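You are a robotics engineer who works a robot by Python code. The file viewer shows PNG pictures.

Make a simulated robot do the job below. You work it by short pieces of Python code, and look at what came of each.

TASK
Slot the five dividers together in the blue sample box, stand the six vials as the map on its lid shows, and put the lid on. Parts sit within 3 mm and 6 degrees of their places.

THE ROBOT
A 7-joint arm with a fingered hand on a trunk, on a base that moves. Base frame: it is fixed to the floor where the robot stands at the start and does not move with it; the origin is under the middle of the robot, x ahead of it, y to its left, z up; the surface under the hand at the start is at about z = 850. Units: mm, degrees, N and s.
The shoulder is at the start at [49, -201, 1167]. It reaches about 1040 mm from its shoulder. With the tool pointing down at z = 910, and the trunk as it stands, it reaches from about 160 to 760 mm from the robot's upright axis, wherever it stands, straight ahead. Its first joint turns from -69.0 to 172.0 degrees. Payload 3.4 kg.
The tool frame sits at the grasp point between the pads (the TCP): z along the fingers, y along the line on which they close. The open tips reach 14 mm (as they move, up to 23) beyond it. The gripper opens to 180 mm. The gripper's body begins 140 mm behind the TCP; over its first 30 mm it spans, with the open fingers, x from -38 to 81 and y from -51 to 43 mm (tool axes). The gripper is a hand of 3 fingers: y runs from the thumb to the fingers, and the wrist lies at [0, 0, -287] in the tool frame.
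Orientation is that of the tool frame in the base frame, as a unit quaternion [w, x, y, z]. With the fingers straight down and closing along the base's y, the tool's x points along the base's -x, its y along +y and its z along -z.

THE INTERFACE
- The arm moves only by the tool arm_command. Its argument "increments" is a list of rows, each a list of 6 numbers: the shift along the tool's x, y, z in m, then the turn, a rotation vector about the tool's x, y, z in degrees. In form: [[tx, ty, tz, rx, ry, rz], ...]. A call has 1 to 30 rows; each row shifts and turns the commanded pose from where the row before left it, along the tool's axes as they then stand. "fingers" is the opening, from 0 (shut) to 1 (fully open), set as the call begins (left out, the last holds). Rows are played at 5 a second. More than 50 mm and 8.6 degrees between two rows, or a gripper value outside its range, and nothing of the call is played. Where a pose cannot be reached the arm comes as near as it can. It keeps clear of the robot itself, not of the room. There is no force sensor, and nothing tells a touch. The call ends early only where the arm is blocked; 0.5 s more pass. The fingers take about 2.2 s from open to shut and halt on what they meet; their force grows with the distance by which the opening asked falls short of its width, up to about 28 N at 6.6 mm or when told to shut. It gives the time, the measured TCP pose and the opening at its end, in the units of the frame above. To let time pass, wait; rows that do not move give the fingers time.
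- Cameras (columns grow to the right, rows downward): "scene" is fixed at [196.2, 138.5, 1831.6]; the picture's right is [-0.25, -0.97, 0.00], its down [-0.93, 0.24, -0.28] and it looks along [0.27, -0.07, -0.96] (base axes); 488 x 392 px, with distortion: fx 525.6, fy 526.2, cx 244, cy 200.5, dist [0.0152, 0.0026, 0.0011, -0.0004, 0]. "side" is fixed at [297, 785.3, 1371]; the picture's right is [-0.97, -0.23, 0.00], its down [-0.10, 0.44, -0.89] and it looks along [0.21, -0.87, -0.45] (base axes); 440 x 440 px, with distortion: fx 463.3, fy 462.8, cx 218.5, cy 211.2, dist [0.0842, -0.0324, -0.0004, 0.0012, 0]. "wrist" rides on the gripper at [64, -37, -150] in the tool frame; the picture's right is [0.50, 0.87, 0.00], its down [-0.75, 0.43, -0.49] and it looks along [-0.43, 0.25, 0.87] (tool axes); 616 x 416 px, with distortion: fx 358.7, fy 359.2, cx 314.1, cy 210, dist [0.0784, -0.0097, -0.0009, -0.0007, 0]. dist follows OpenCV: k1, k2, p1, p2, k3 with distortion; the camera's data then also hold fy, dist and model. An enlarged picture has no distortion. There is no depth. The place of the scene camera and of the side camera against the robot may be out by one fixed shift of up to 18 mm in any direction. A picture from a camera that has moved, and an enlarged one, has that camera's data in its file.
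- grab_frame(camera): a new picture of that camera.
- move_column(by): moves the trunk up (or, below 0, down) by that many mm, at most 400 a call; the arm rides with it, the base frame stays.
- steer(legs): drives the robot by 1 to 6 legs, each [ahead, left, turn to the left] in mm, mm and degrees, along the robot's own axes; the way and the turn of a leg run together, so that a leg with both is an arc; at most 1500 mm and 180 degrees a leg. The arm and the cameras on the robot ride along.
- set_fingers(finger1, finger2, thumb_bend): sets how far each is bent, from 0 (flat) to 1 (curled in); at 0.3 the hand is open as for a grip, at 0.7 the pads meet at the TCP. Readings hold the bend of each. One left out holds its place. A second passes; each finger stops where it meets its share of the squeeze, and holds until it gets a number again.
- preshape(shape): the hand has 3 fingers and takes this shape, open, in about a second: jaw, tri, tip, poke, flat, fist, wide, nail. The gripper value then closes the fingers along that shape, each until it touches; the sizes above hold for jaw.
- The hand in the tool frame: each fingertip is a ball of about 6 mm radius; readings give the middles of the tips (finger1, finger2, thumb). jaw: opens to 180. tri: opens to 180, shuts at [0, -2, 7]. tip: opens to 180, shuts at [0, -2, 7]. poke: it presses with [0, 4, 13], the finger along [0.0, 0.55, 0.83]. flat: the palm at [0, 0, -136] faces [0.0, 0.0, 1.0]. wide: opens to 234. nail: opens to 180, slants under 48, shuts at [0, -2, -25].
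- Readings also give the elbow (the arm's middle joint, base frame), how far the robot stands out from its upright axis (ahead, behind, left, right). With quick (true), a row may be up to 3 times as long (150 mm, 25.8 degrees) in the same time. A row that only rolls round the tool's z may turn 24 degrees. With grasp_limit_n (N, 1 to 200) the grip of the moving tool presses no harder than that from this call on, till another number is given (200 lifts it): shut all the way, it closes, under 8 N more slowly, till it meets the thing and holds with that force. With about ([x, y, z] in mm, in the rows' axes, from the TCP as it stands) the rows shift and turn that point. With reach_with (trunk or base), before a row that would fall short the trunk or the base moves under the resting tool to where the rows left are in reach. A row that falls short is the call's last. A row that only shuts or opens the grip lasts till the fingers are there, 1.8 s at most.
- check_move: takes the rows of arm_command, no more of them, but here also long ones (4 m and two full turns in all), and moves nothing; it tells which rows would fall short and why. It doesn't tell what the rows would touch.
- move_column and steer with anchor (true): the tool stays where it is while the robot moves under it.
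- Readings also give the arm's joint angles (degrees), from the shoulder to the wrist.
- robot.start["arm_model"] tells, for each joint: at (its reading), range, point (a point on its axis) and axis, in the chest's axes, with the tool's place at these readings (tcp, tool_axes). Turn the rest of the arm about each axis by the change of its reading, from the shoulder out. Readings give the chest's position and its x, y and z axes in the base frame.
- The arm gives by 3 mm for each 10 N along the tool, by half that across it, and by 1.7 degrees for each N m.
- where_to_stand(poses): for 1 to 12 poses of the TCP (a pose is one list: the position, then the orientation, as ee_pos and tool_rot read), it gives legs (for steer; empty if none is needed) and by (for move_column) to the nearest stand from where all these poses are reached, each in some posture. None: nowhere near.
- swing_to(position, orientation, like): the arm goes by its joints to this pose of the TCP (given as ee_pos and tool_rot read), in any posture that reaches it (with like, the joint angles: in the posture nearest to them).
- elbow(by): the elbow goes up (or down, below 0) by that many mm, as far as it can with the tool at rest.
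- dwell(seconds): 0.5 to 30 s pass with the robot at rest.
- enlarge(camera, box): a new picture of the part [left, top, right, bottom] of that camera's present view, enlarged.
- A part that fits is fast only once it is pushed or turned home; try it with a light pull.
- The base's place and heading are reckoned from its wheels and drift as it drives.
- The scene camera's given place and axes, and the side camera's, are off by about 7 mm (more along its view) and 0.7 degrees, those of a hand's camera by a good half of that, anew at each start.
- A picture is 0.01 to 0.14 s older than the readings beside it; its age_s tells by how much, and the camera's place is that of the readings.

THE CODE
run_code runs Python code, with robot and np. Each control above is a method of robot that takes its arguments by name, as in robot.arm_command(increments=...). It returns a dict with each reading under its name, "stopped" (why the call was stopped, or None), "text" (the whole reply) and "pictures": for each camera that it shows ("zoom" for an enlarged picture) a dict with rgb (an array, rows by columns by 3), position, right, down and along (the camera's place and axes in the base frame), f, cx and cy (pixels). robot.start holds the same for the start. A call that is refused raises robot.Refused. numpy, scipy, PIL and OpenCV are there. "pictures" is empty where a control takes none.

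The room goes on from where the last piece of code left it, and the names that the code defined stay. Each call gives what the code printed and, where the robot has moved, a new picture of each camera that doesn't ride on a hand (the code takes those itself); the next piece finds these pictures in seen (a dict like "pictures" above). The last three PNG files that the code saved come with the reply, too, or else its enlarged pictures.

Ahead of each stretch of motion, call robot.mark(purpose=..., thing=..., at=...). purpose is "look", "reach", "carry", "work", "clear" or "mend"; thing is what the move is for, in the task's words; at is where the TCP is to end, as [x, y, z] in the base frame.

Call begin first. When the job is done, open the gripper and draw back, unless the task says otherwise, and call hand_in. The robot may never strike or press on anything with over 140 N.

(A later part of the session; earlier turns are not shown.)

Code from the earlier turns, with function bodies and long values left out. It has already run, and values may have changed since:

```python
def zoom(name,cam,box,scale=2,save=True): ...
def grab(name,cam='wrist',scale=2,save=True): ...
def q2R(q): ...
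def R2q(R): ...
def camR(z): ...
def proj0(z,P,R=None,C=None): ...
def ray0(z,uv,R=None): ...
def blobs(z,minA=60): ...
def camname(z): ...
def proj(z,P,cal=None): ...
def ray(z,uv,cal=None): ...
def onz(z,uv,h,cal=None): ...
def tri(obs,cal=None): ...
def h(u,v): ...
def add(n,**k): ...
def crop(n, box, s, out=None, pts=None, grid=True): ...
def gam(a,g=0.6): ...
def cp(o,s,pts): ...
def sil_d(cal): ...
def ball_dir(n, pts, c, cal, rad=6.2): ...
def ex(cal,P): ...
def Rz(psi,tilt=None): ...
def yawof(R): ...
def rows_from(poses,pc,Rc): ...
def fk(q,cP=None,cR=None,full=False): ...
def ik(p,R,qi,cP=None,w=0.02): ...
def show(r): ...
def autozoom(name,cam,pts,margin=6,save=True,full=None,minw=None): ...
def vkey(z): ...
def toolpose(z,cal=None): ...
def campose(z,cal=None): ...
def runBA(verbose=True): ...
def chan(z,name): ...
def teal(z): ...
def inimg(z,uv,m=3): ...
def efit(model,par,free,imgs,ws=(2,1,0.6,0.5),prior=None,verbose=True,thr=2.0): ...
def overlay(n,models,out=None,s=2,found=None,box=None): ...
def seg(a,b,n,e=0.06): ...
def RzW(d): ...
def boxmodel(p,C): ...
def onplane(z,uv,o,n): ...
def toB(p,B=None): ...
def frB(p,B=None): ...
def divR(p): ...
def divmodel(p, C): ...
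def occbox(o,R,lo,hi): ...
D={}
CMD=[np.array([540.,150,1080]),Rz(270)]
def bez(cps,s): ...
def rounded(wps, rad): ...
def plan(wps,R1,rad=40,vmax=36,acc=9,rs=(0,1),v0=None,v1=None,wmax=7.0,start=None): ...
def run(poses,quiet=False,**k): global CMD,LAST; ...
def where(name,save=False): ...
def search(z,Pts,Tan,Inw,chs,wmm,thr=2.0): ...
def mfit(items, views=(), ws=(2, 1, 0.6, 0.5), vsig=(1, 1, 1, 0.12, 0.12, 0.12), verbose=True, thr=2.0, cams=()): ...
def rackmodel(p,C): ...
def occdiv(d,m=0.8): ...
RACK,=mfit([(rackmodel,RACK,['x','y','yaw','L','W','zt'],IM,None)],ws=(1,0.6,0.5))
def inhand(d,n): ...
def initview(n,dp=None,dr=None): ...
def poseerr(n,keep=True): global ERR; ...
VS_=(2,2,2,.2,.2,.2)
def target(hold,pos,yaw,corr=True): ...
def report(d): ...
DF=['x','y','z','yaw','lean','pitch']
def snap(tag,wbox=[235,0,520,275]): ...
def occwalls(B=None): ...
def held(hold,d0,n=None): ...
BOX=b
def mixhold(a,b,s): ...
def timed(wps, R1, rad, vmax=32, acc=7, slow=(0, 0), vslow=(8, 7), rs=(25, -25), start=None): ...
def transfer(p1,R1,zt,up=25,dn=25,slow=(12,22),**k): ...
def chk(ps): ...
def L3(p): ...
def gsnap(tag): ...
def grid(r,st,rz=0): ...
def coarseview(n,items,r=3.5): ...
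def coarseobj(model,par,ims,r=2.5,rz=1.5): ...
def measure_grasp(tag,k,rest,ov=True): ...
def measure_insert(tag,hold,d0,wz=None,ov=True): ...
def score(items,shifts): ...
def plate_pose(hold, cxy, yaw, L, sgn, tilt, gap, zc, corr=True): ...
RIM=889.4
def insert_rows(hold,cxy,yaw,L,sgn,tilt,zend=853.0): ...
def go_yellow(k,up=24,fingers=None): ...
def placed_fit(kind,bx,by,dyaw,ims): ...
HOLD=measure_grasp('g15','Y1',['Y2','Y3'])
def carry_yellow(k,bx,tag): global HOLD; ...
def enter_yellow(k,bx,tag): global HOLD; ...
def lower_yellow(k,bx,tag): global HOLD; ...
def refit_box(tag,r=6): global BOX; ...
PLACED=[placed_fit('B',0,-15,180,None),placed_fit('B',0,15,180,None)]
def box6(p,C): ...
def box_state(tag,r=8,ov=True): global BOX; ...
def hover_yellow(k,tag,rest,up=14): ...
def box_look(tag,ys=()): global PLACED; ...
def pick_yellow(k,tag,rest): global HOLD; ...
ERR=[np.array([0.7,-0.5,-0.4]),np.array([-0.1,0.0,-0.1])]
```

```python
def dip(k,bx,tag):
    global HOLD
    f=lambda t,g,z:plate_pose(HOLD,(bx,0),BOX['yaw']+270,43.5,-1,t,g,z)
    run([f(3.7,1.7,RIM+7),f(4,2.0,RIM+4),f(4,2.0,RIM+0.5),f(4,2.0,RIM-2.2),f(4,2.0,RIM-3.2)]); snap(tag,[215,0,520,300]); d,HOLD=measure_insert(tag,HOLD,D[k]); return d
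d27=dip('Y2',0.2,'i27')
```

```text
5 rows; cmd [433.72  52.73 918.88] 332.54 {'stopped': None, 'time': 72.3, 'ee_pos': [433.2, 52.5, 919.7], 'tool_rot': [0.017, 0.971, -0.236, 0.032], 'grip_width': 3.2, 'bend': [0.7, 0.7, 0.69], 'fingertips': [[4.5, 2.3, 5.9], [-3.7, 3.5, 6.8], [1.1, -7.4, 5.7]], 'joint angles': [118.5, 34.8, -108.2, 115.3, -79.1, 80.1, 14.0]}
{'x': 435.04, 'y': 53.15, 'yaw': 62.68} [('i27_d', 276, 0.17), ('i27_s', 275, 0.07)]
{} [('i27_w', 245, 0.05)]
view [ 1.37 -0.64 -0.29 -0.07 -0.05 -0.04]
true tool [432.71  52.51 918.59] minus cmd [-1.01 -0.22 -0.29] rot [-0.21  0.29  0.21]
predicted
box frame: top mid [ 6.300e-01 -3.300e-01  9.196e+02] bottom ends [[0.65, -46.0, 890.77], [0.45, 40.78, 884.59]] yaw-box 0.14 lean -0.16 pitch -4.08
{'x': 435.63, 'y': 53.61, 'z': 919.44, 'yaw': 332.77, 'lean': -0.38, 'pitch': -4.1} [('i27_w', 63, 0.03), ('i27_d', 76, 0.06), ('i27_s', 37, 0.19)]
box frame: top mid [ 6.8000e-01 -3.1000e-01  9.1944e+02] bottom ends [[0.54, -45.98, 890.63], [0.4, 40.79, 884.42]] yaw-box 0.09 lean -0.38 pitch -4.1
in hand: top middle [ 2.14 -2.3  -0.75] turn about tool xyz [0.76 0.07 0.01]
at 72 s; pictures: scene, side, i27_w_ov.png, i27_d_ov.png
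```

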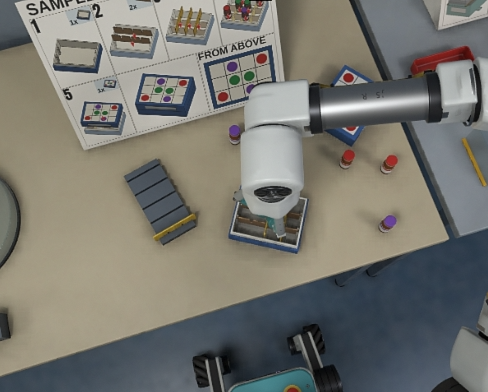

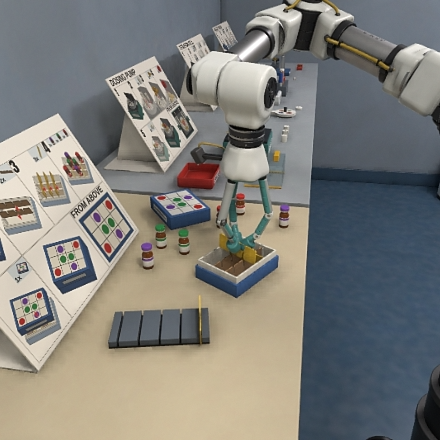

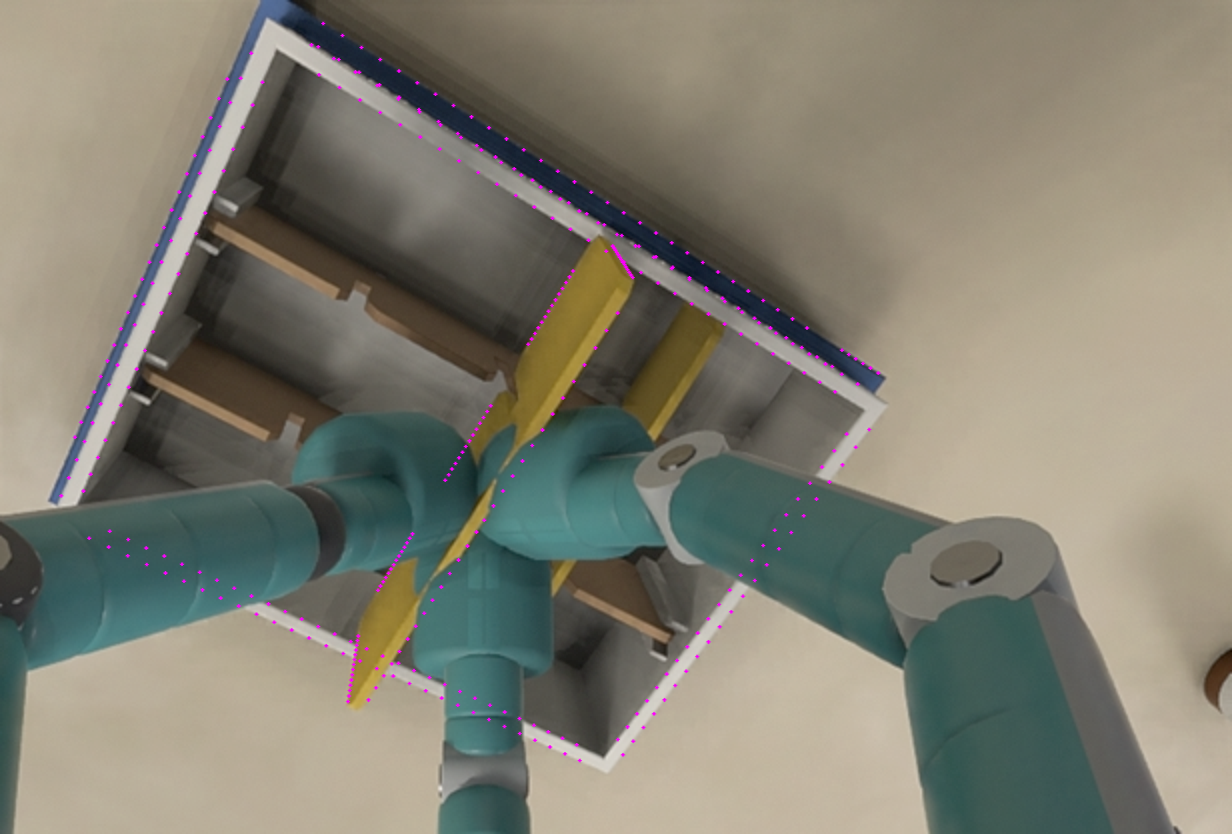

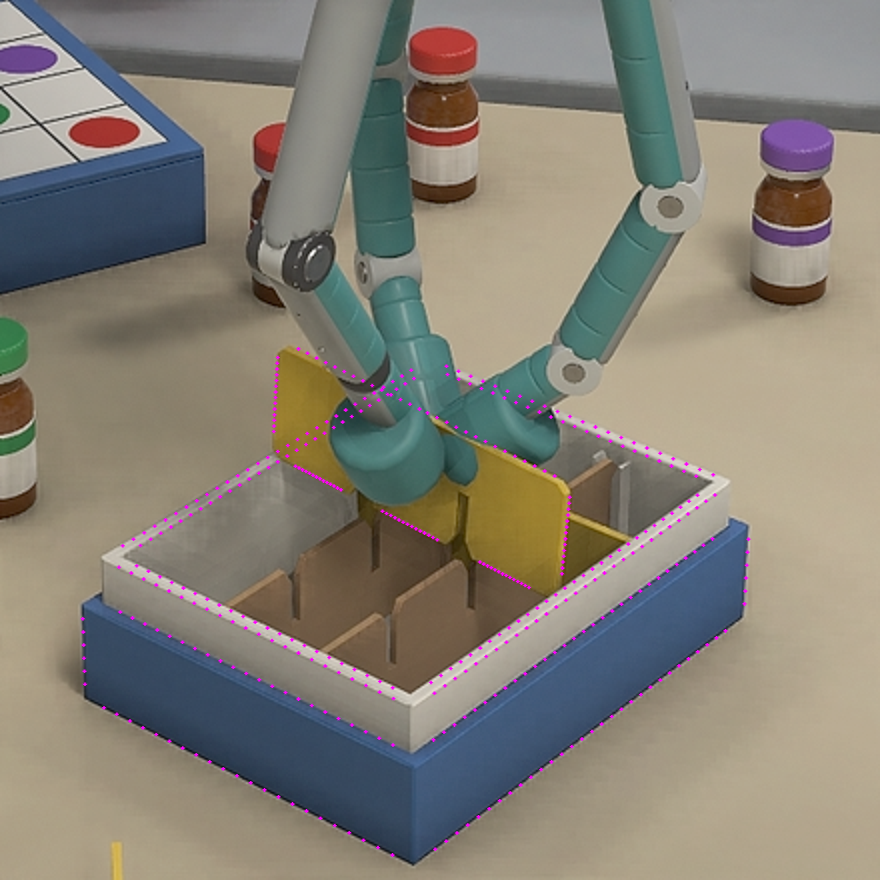

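```python
def level(k,bx,tag,g0):
    global HOLD
    f=lambda t,g,z:plate_pose(HOLD,(bx,0),BOX['yaw']+270,43.5,-1,t,g,z)
    run([f(4,g0*0.55,RIM-4.7),f(4,0.3,RIM-4.8),f(3.8,-0.1,RIM-4.9),f(2.3,-0.1,RIM-5.1),f(0.7,0.1,RIM-5.7),f(0,0.3,RIM-8),f(0,0.4,RIM-11)]); snap(tag,[215,0,520,300]); d,HOLD=measure_insert(tag,HOLD,D[k]); return d
d28=level('Y2',0.2,'i28',3.3)
```

```text
7 rows; cmd [433.05  52.55 909.98] 332.47 {'stopped': None, 'time': 74.1, 'ee_pos': [433.6, 54.1, 910.2], 'tool_rot': [0.002, 0.972, -0.237, 0.001], 'grip_width': 3.2, 'bend': [0.7, 0.7, 0.69], 'fingertips': [[4.5, 2.3, 5.9], [-3.7, 3.5, 6.8], [1.1, -7.4, 5.7]], 'joint angles': [116.2, 36.4, -107.9, 113.6, -77.5, 79.0, 10.8]}
{'x': 434.67, 'y': 53.36, 'yaw': 62.68} [('i28_d', 285, 0.17), ('i28_s', 272, 0.07)]
{} [('i28_w', 229, 0.05)]
view [-0.31  0.05 -0.78 -0.03  0.13  0.02]
true tool [432.58  54.1  909.52] minus cmd [-0.47  1.55 -0.45] rot [0.13 0.08 0.23]
predicted
box frame: top mid [2.0000e+00 5.0000e-02 9.1026e+02] bottom ends [[2.24, -43.47, 878.28], [2.21, 43.53, 878.23]] yaw-box 0.02 lean 0.4 pitch -0.03
{'x': 435.52, 'y': 55.03, 'z': 910.32, 'yaw': 332.71, 'lean': 0.73, 'pitch': 0.28} [('i28_w', 64, 0.05), ('i28_d', 64, 0.07), ('i28_s', 34, 0.17)]
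box frame: top mid [  1.87   0.   910.32] bottom ends [[2.31, -43.34, 878.11], [2.25, 43.66, 878.53]] yaw-box 0.04 lean 0.73 pitch 0.28
in hand: top middle [ 2.19 -2.17 -0.81] turn about tool xyz [ 1.09 -0.24 -0.01]
at 74 s; pictures: scene, side, i28_w_ov.png, i28_d_ov.png
```

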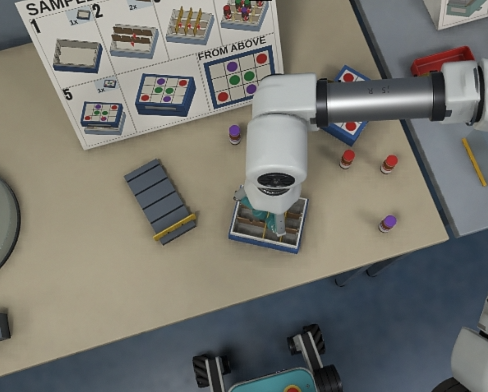

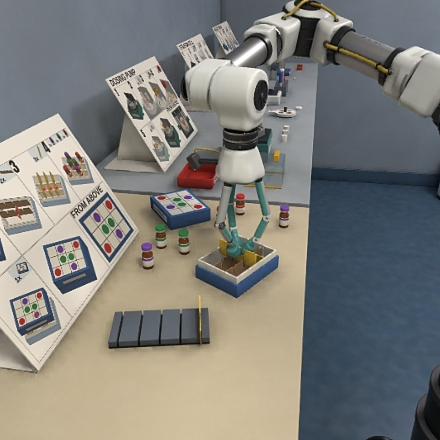

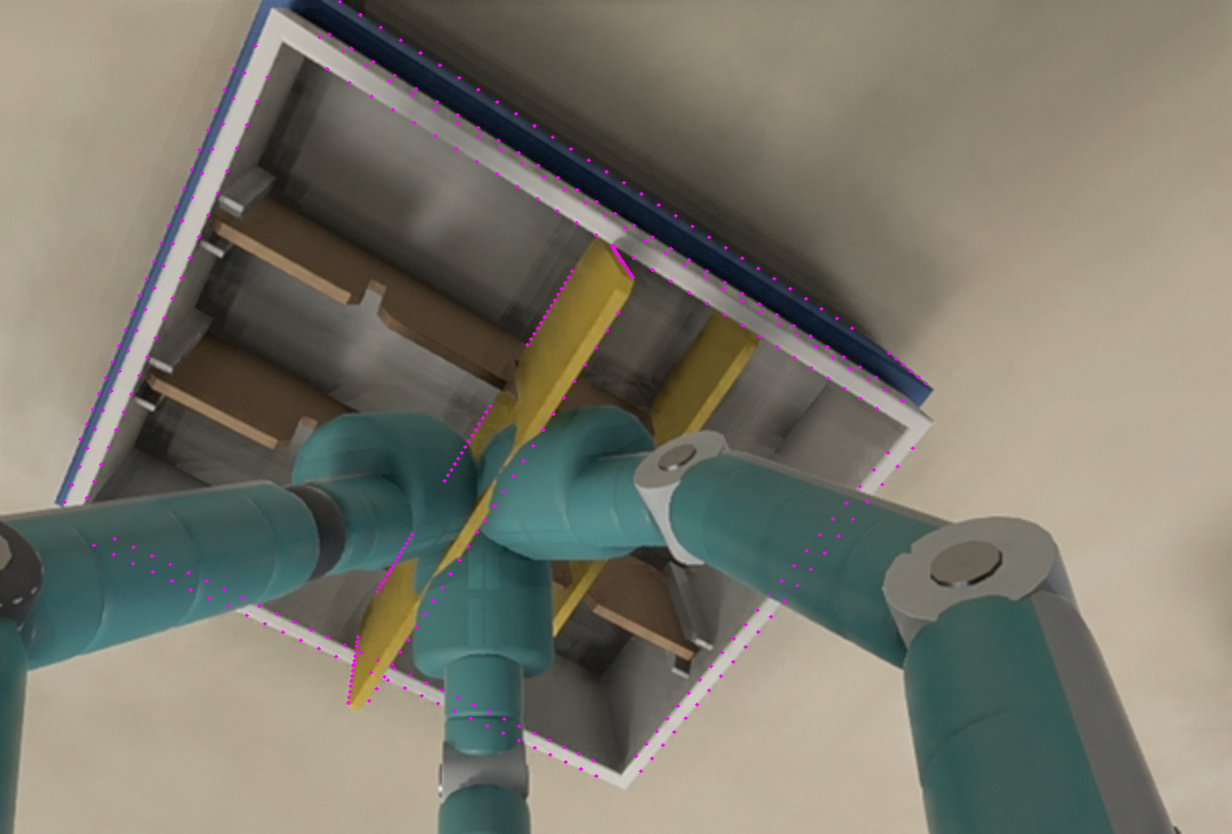

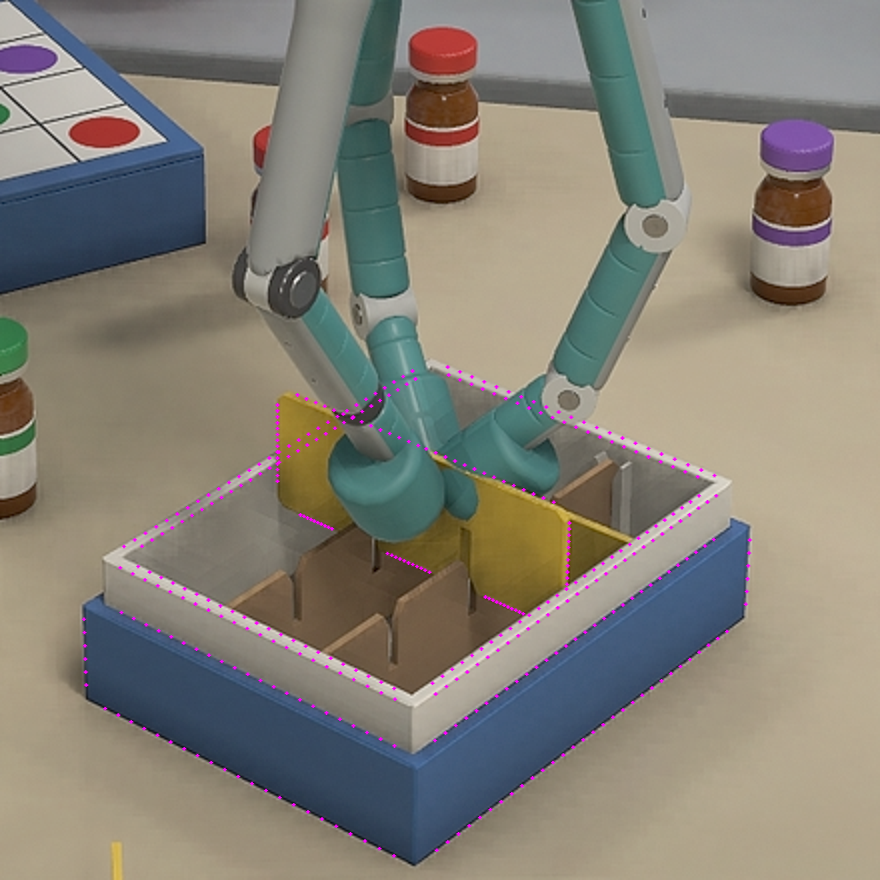

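```python
def lower_yellow(k,bx,tag,h_=5.3):
    global HOLD
    ztop=885.8+h_+6.5-HOLD[0][2]
    pb,Rb=target(HOLD,frB([bx,0,ztop]),BOX['yaw']+270); c=CMD[0]
    run(timed([[pb[0],pb[1],c[2]-3],pb],Rb,[(1.5,1.5)],vmax=3.5,acc=2.5,rs=(0,-6))); snap(tag,[215,0,520,300]); d,HOLD=measure_insert(tag,HOLD,D[k]); return d
d29=lower_yellow('Y2',0.3,'i29')
```

```text
4 rows; cmd [432.32  51.14 898.08] 332.44 {'stopped': None, 'time': 75.3, 'ee_pos': [431.8, 51.5, 899.7], 'tool_rot': [0.009, 0.972, -0.236, -0.001], 'grip_width': 3.2, 'bend': [0.7, 0.7, 0.69], 'fingertips': [[4.5, 2.3, 5.9], [-3.7, 3.5, 6.8], [1.1, -7.4, 5.7]], 'joint angles': [115.2, 36.0, -108.6, 113.5, -78.5, 78.8, 11.0]}
{'x': 434.83, 'y': 53.23, 'yaw': 62.65} [('i29_d', 289, 0.18), ('i29_s', 270, 0.06)]
{} [('i29_w', 252, 0.06)]
view [-0.62 -1.01 -0.6  -0.02  0.31  0.03]
true tool [432.44  51.63 897.98] minus cmd [ 0.11  0.49 -0.1 ] rot [0.23 0.41 0.27]
predicted
box frame: top mid [-3.2000e-01 -7.9000e-01  8.9874e+02] bottom ends [[-0.32, -44.1, 866.48], [-0.41, 42.9, 867.0]] yaw-box 0.06 lean -0.07 pitch 0.34
{'x': 435.66, 'y': 52.24, 'z': 897.61, 'yaw': 332.28, 'lean': -0.1, 'pitch': 1.42} [('i29_w', 49, 0.03), ('i29_d', 16, 0.22), ('i29_s', 28, 0.42)]
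box frame: top mid [-5.0000e-01 -1.1900e+00  8.9761e+02] bottom ends [[-0.84, -43.88, 864.54], [-0.27, 43.09, 866.69]] yaw-box -0.37 lean -0.1 pitch 1.42
in hand: top middle [ 2.59 -2.02  0.33] turn about tool xyz [ 1.06 -1.32  0.41]
at 75 s; pictures: scene, side, i29_w_ov.png, i29_d_ov.png
```

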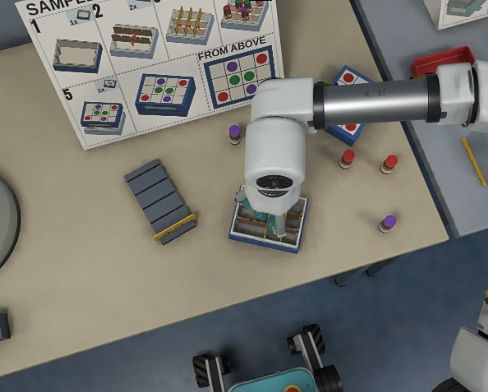

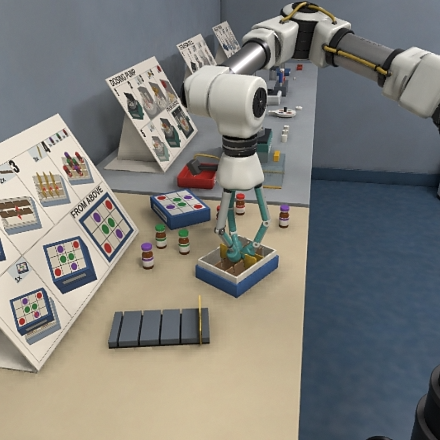

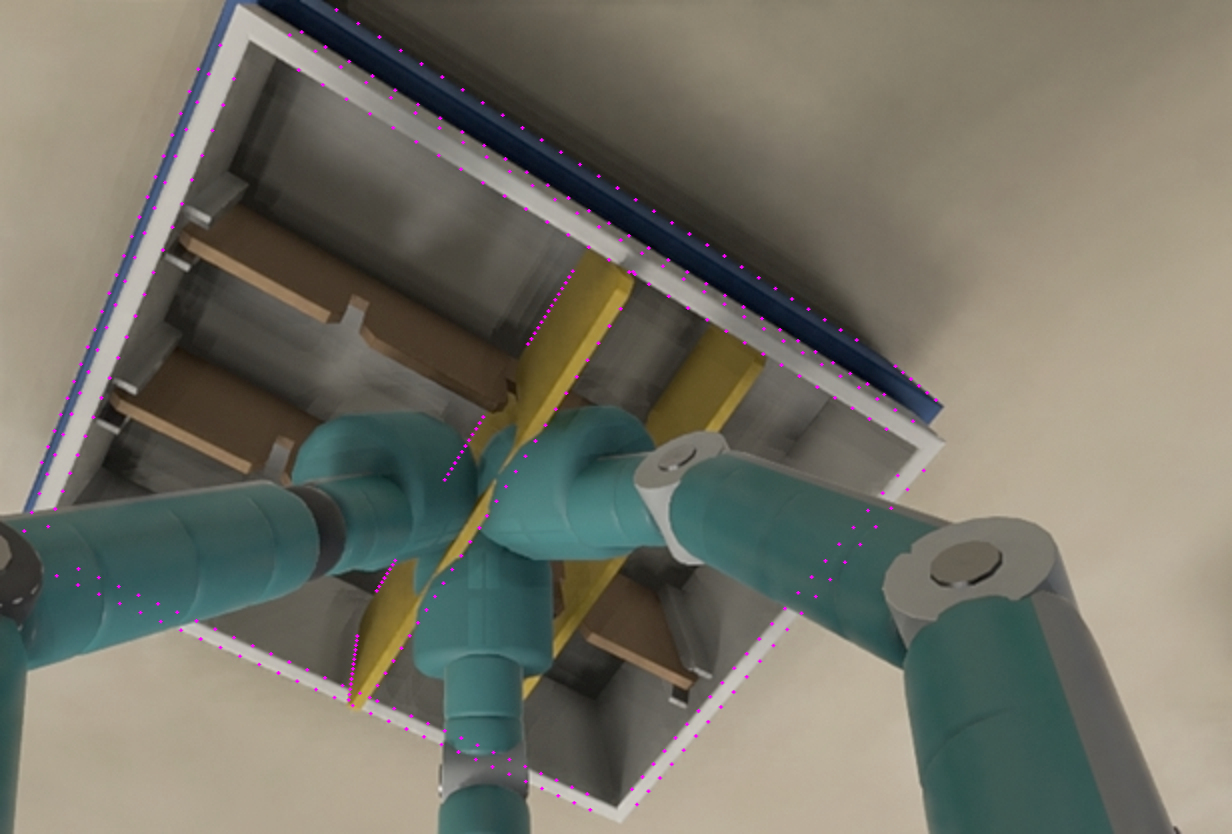

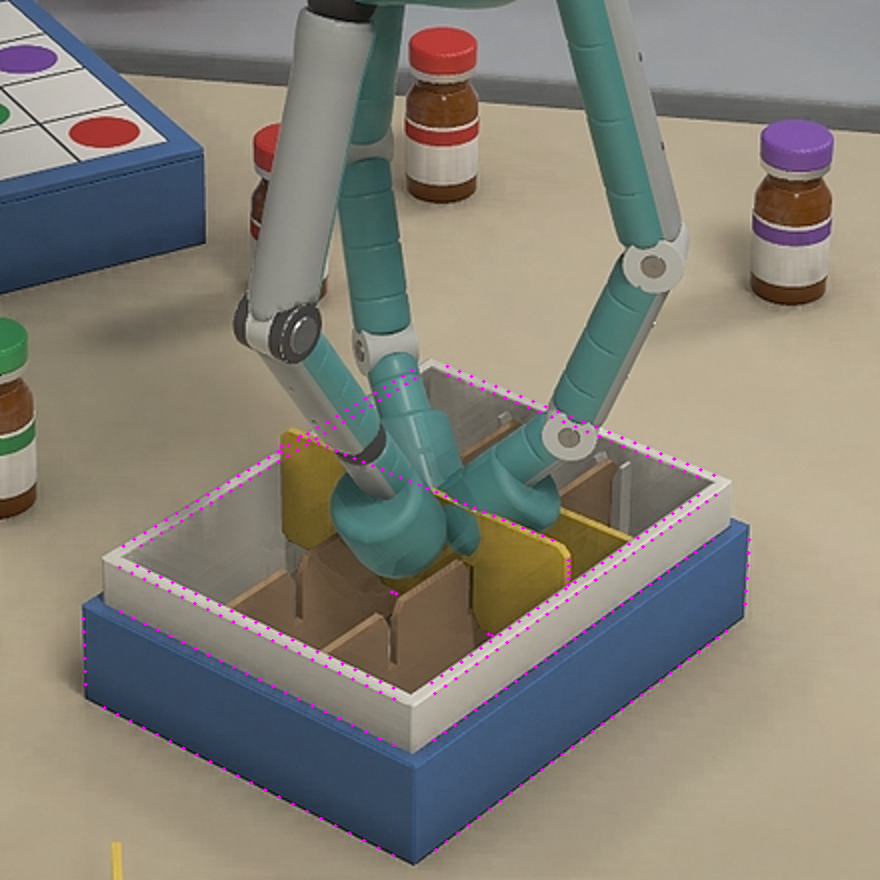

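```python
robot.mark(purpose='clear',thing='yellow divider',at=L3(CMD[0]+[0,0,25]))
run([(CMD[0],CMD[1])],fingers=9/180)
zoom('c30_d','side',[205,228,265,288]); zoom('c30_w','wrist',[240,70,440,270])
```

```text
1 rows; cmd [432.32  51.14 898.08] 332.44 {'stopped': None, 'time': 76.3, 'ee_pos': [431.8, 51.5, 899.6], 'tool_rot': [0.009, 0.972, -0.236, 0.0], 'grip_width': 8.3, 'bend': [0.7, 0.7, 0.68], 'fingertips': [[5.4, 3.7, 7.4], [-6.2, 3.8, 6.7], [0.4, -9.7, 7.8]], 'joint angles': [115.2, 36.0, -108.6, 113.5, -78.6, 78.8, 11.0]}
at 76 s; pictures: scene, side, c30_d.png, c30_w.png
```

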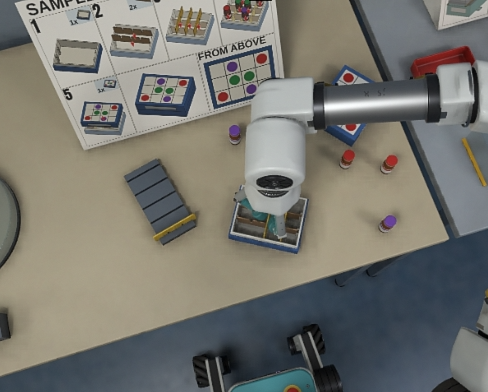

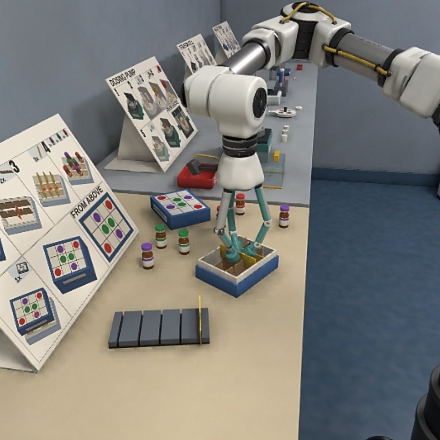

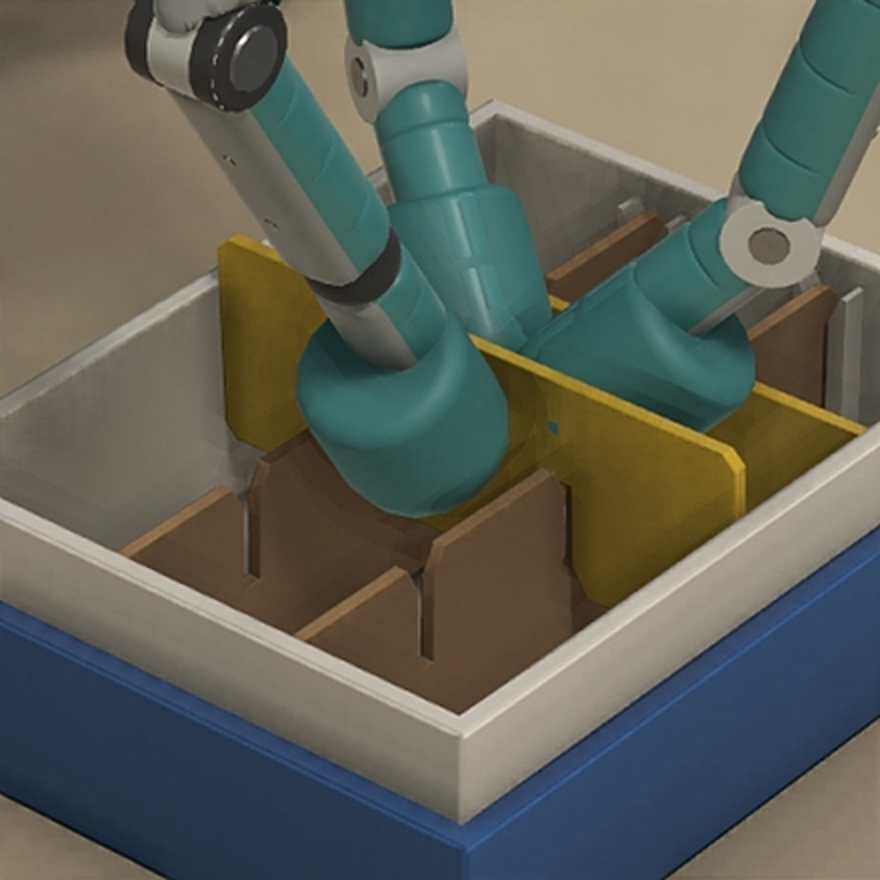

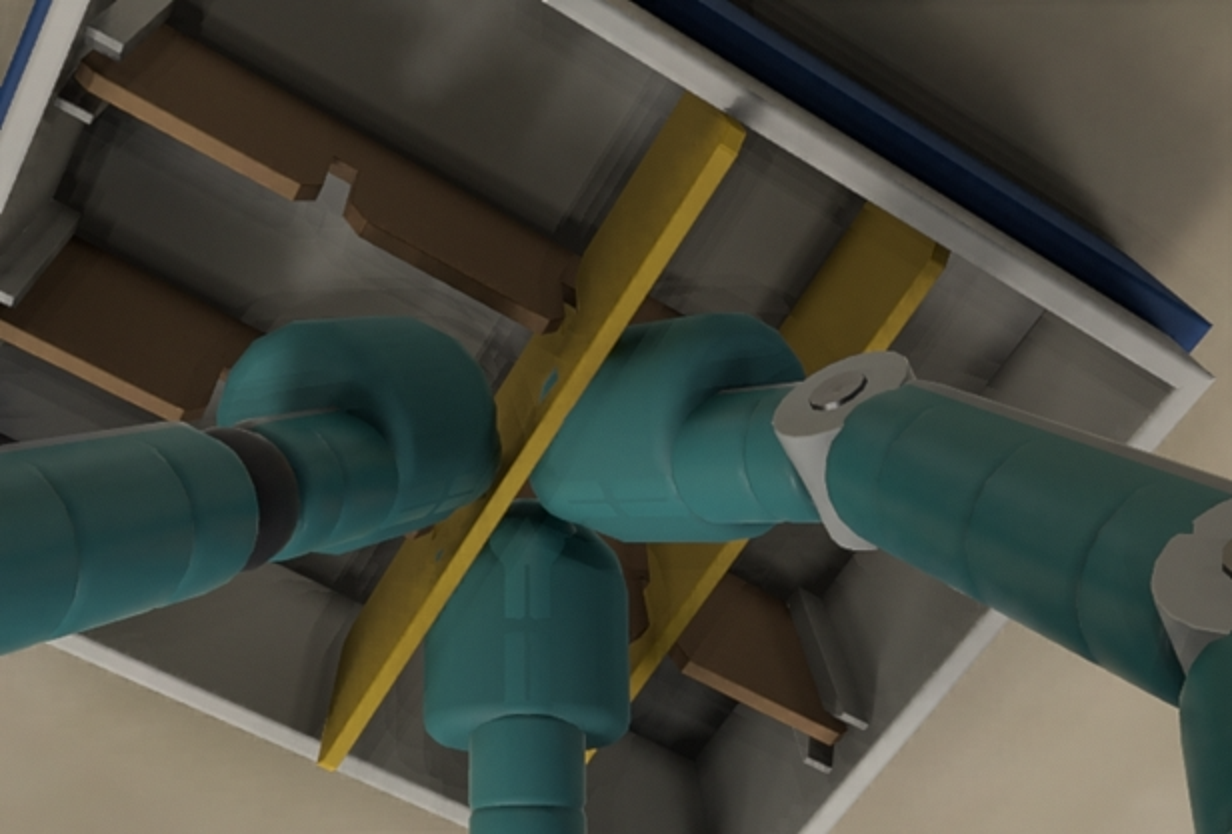

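```python
run([(CMD[0]+[0,0,1.0],CMD[1])],fingers=14/180)
zoom('c31_d','side',[205,228,265,288]); zoom('c31_w','wrist',[240,70,440,270])
```

```text
1 rows; cmd [432.32  51.14 899.08] 332.44 {'stopped': None, 'time': 77.1, 'ee_pos': [431.9, 51.5, 899.6], 'tool_rot': [0.009, 0.972, -0.236, 0.0], 'grip_width': 15.5, 'bend': [0.67, 0.68, 0.66], 'fingertips': [[10.4, 7.2, 6.8], [-10.1, 7.6, 6.7], [0.2, -12.8, 7.5]], 'joint angles': [115.2, 36.0, -108.6, 113.5, -78.6, 78.8, 11.0]}
at 77 s; pictures: scene, side, c31_d.png, c31_w.png
```

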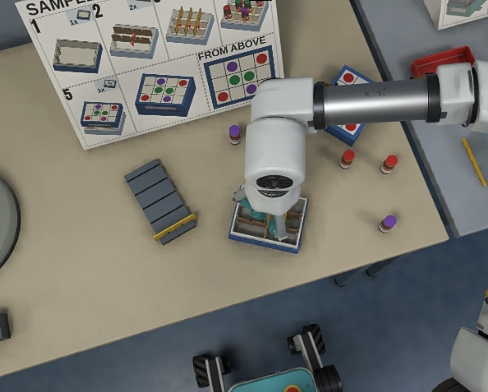

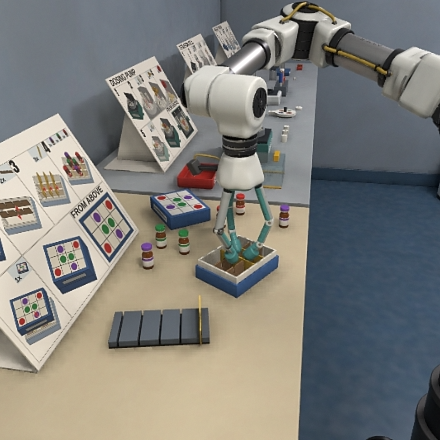

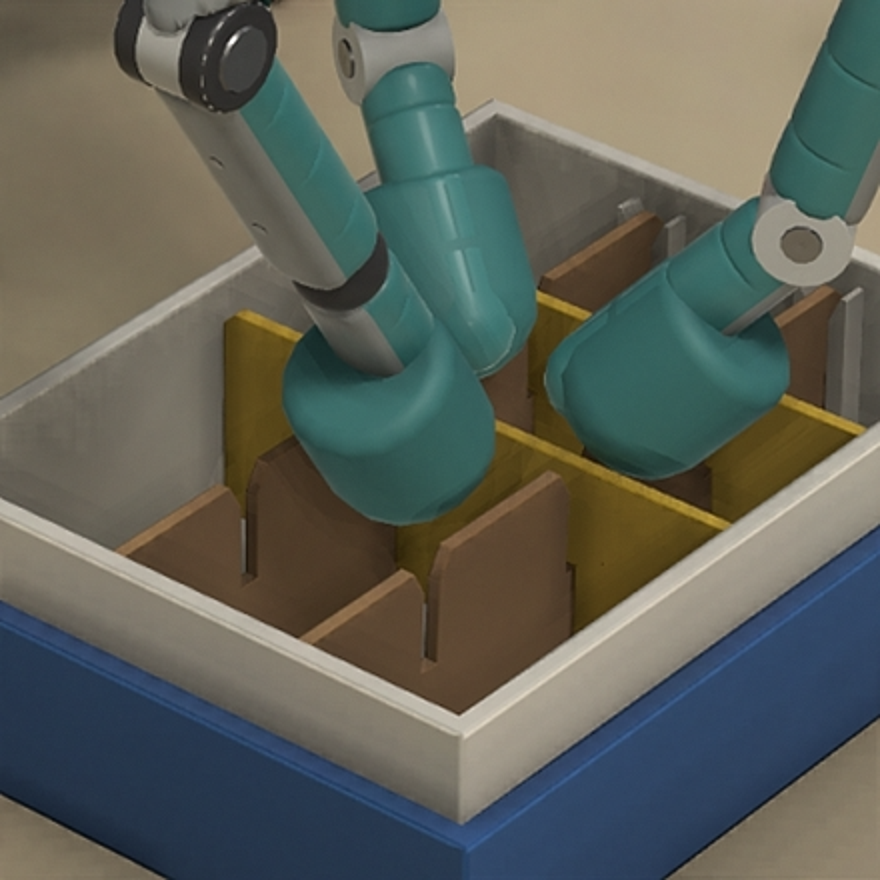

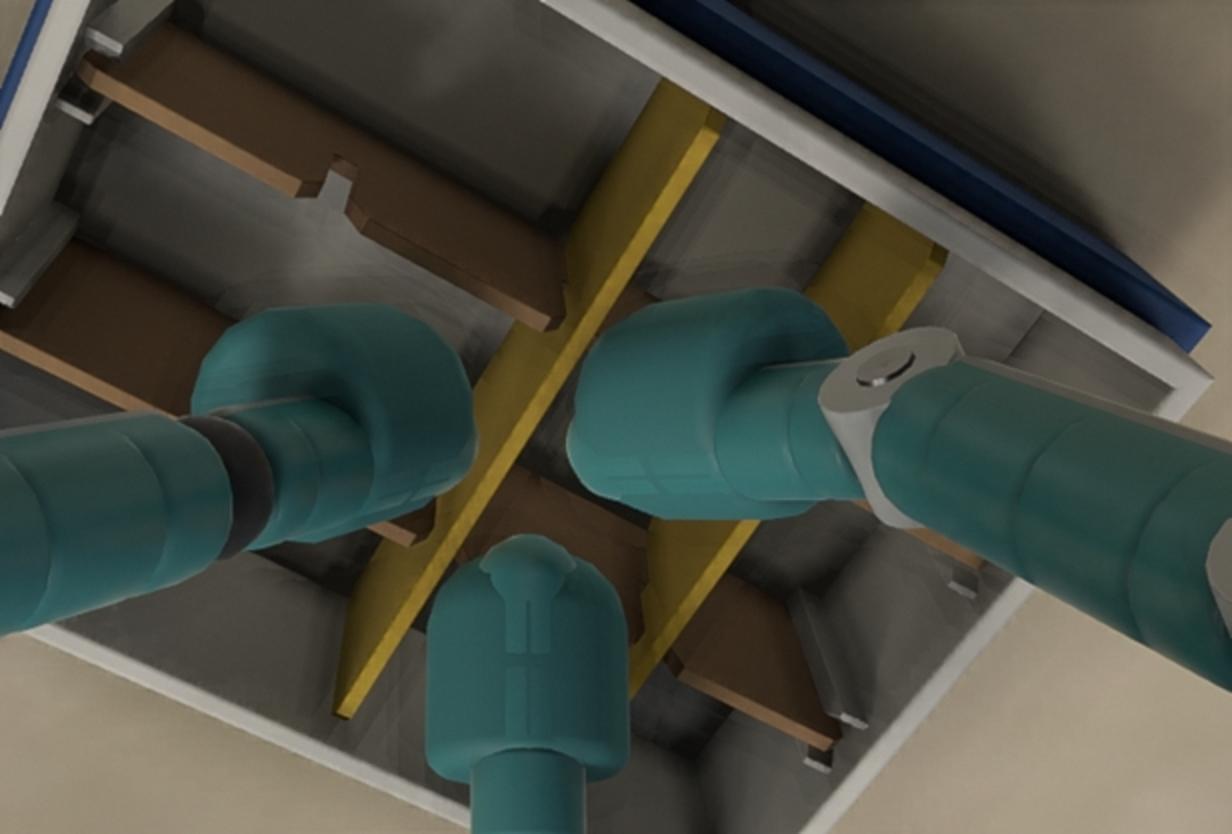

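```python
d=D['Y3']; Rg=Rz(286.6); g=np.array([d['x'],d['y'],887.7])+Rg@np.array([0,2.8,0])-np.array([0.7,1.4,0])
ps=transfer(g,Rg,932,up=12,dn=26,slow=(8,22),rs=(10,-26)); chk(ps)
robot.mark(purpose='reach',thing='yellow divider',at=L3(g)); run(ps)
RACK['occ']=[occdiv(D['Y3'])]
def measure_grasp(tag,k,rest,ov=True,static=False):
    W=[tag+'_w',tag+'_w2']; initview(W[0],[0.7,1.2,-0.9],[0.1,0.2,0.1]); ks=rest+([k] if static else [])
    coarseview(W[0],[(rackmodel,RACK,W)]+[(divmodel,D[j],W) for j in ks])
    mfit([(rackmodel,RACK,[],W,None)]+[(divmodel,D[j],[],W,None) for j in ks],views=[W[0]],ws=(1,0.6,0.5),vsig=VS_,verbose=False); poseerr(W[0])
    ims=[tag+'_w',tag+'_d',tag+'_s']; d=coarseobj(divmodel,D[k],ims)
    d,=mfit([(divmodel,d,DF,ims,{'lean':3,'pitch':2})],ws=(1.5,1,0.6,0.5))
    if ov: overlay(W[0],[(divmodel,d),(rackmodel,RACK)]+[(divmodel,D[j]) for j in rest])
    return inhand(d,W[0])
gsnap('g32'); H=measure_grasp('g32','Y3',[],static=True); box_look('b32',[-30,0])
```

```text
15 rows; cmd [458.85 224.75 887.7 ] 286.6 {'stopped': None, 'time': 80.8, 'ee_pos': [458.2, 224.4, 888.5], 'tool_rot': [0.002, 0.802, -0.597, -0.002], 'grip_width': 14.2, 'bend': [0.67, 0.67, 0.67], 'fingertips': [[10.4, 7.2, 6.8], [-12.8, 6.4, 7.3], [0.2, -12.8, 7.5]], 'joint angles': [114.5, 9.5, -109.8, 93.5, -72.0, 73.1, 61.4]}
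true tool [458.48 225.65 887.18] minus cmd [-0.36  0.89 -0.52] rot [-0.03  0.3   0.1 ]
{'x': 462.25, 'y': 227.07, 'z': 885.28, 'yaw': 286.47, 'lean': -0.02, 'pitch': -0.46} [('g32_w', 50, 0.02), ('g32_d', 78, 0.05), ('g32_s', 15, 0.07)]
in hand: top middle [-0.28 -4.03  1.88] turn about tool xyz [0.27 0.51 0.23]
{'x': 434.83, 'y': 53.23, 'yaw': 62.66} [('b32_d', 268, 0.18), ('b32_s', 324, 0.05)]
box frame: top mid [-1.000e-02 -1.488e+01  8.861e+02] bottom ends [[-58.51, -15.0, 854.1], [58.49, -14.97, 854.11]] yaw-box 0.01 lean 0.2 pitch 0.01
box frame: top mid [1.0000e-01 1.4820e+01 8.8615e+02] bottom ends [[-58.4, 14.74, 854.16], [58.6, 14.74, 854.15]] yaw-box 0.0 lean 0.14 pitch -0.0
box frame: top mid [-2.9380e+01 -6.0000e-02  8.8592e+02] bottom ends [[-29.36, -43.52, 853.86], [-30.02, 43.48, 853.98]] yaw-box 0.44 lean -0.56 pitch 0.08
box frame: top mid [-2.5000e-01  3.2000e-01  8.8588e+02] bottom ends [[0.37, -43.14, 853.84], [0.38, 43.86, 853.94]] yaw-box -0.01 lean 1.11 pitch 0.07
at 81 s; pictures: scene, side, g32_w_ov.png, b32_s_ov.png, b32_d_ov.png
```

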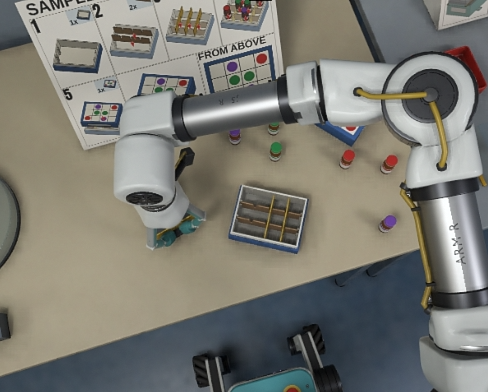

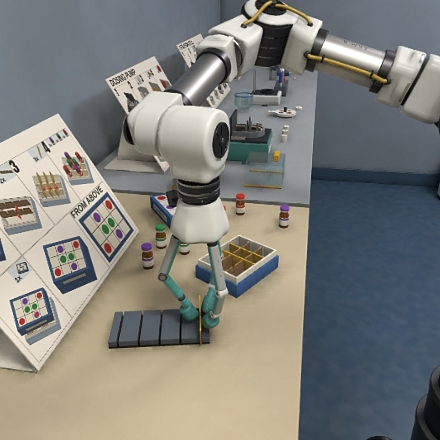

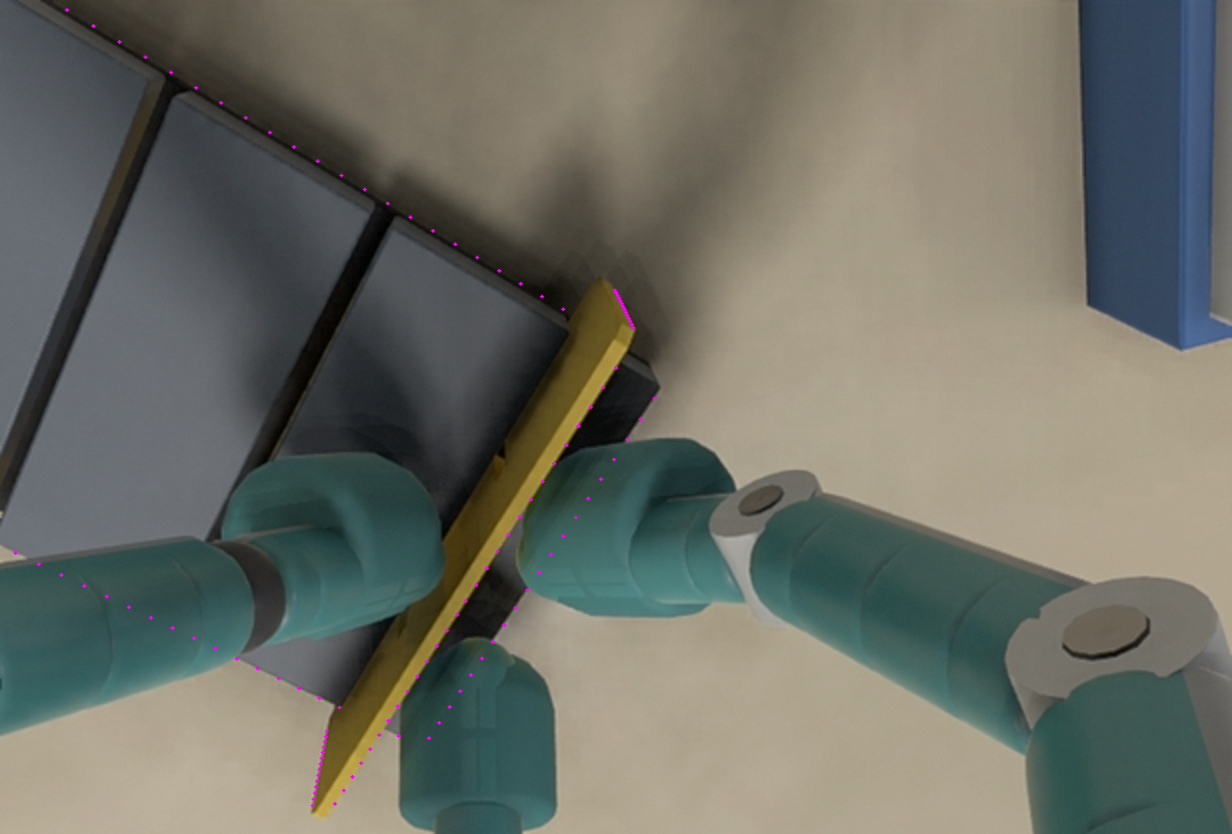

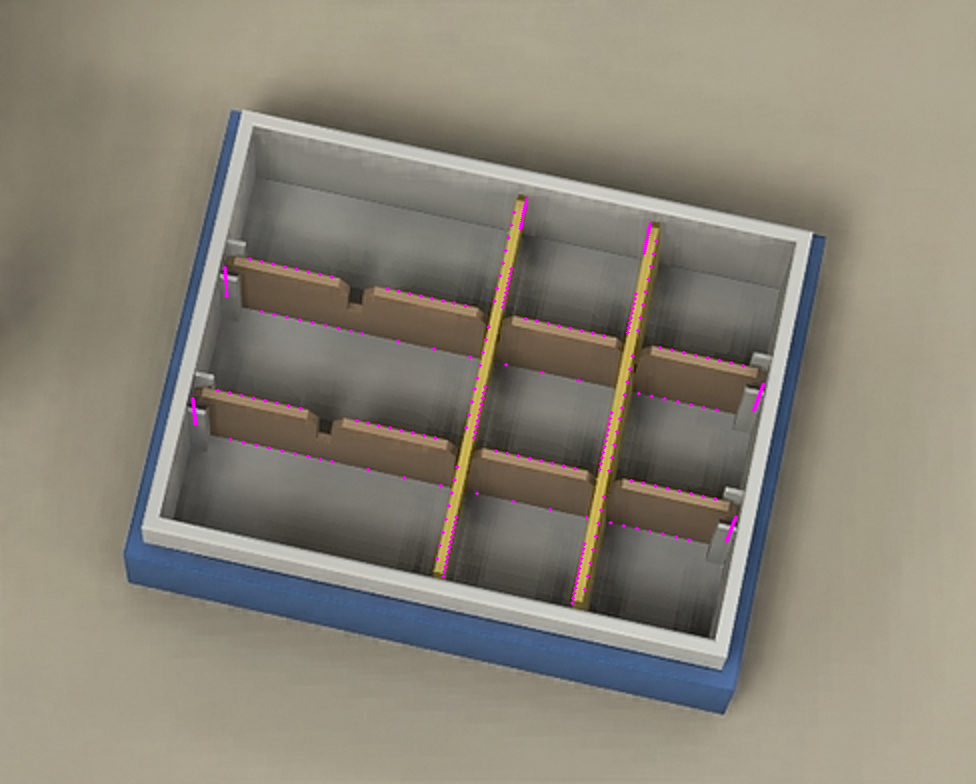

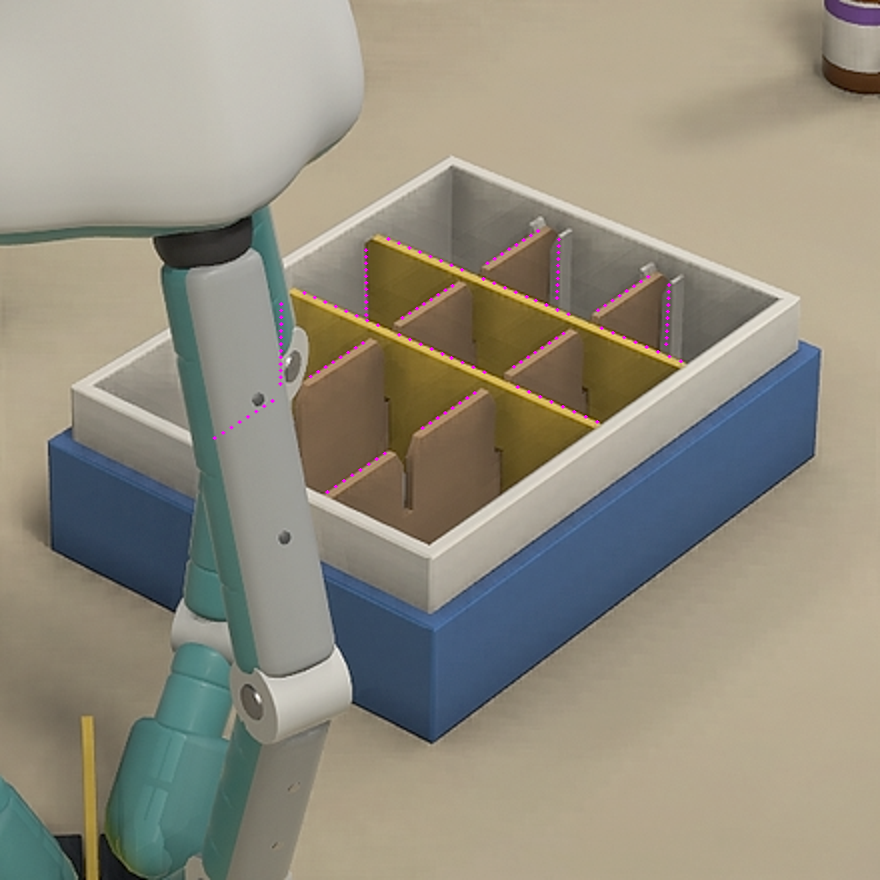

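```python
run([(CMD[0],CMD[1])],fingers=0,grasp_limit_n=12)
gsnap('g33'); HOLD=measure_grasp('g33','Y3',[],ov=False)
assert abs(HOLD[0][0])<3 and abs(HOLD[0][1]+2.7)<2 and abs(HOLD[0][2]-0.5)<2
HOLD=(np.array([HOLD[0][0]+0.2,-2.5,HOLD[0][2]-1.0]),HOLD[1])
ERR=[np.array([-0.6,-0.2,0.3]),np.array([-0.1,0.1,0.0])]
d34=carry_yellow('Y3',30.1,'i34')
```

```text
1 rows; cmd [458.85 224.75 887.7 ] 286.6 {'stopped': None, 'time': 82.1, 'ee_pos': [458.2, 226.1, 887.0], 'tool_rot': [0.002, 0.802, -0.597, -0.002], 'grip_width': 1.7, 'bend': [0.7, 0.7, 0.71], 'fingertips': [[4.6, 4.6, 7.0], [-3.3, 4.1, 7.0], [-0.2, -6.0, 6.3]], 'joint angles': [114.5, 9.4, -109.9, 93.4, -72.0, 73.1, 61.4]}
true tool [458.64 226.16 886.99] minus cmd [-0.21  1.41 -0.71] rot [0.08 0.17 0.06]
{'x': 460.53, 'y': 226.48, 'z': 883.17, 'yaw': 286.64, 'lean': 3.65, 'pitch': 0.26} [('g33_w', 43, 0.08), ('g33_d', 31, 0.19), ('g33_s', 10, 0.06)]
in hand: top middle [ 0.25 -1.91  3.81] turn about tool xyz [ 3.79 -0.13  0.03]
Traceback (most recent call last):
  File "code66", line 4, in <module>
    assert abs(HOLD[0][0])<3 and abs(HOLD[0][1]+2.7)<2 and abs(HOLD[0][2]-0.5)<2
           ^^^^^^^^^^^^^^^^^^^^^^^^^^^^^^^^^^^^^^^^^^^^^^^^^^^^^^^^^^^^^^^^^^^^^
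AssertionError
at 82 s; pictures: scene, side, 258_zoom.png, 259_zoom.png, 260_zoom.png
```

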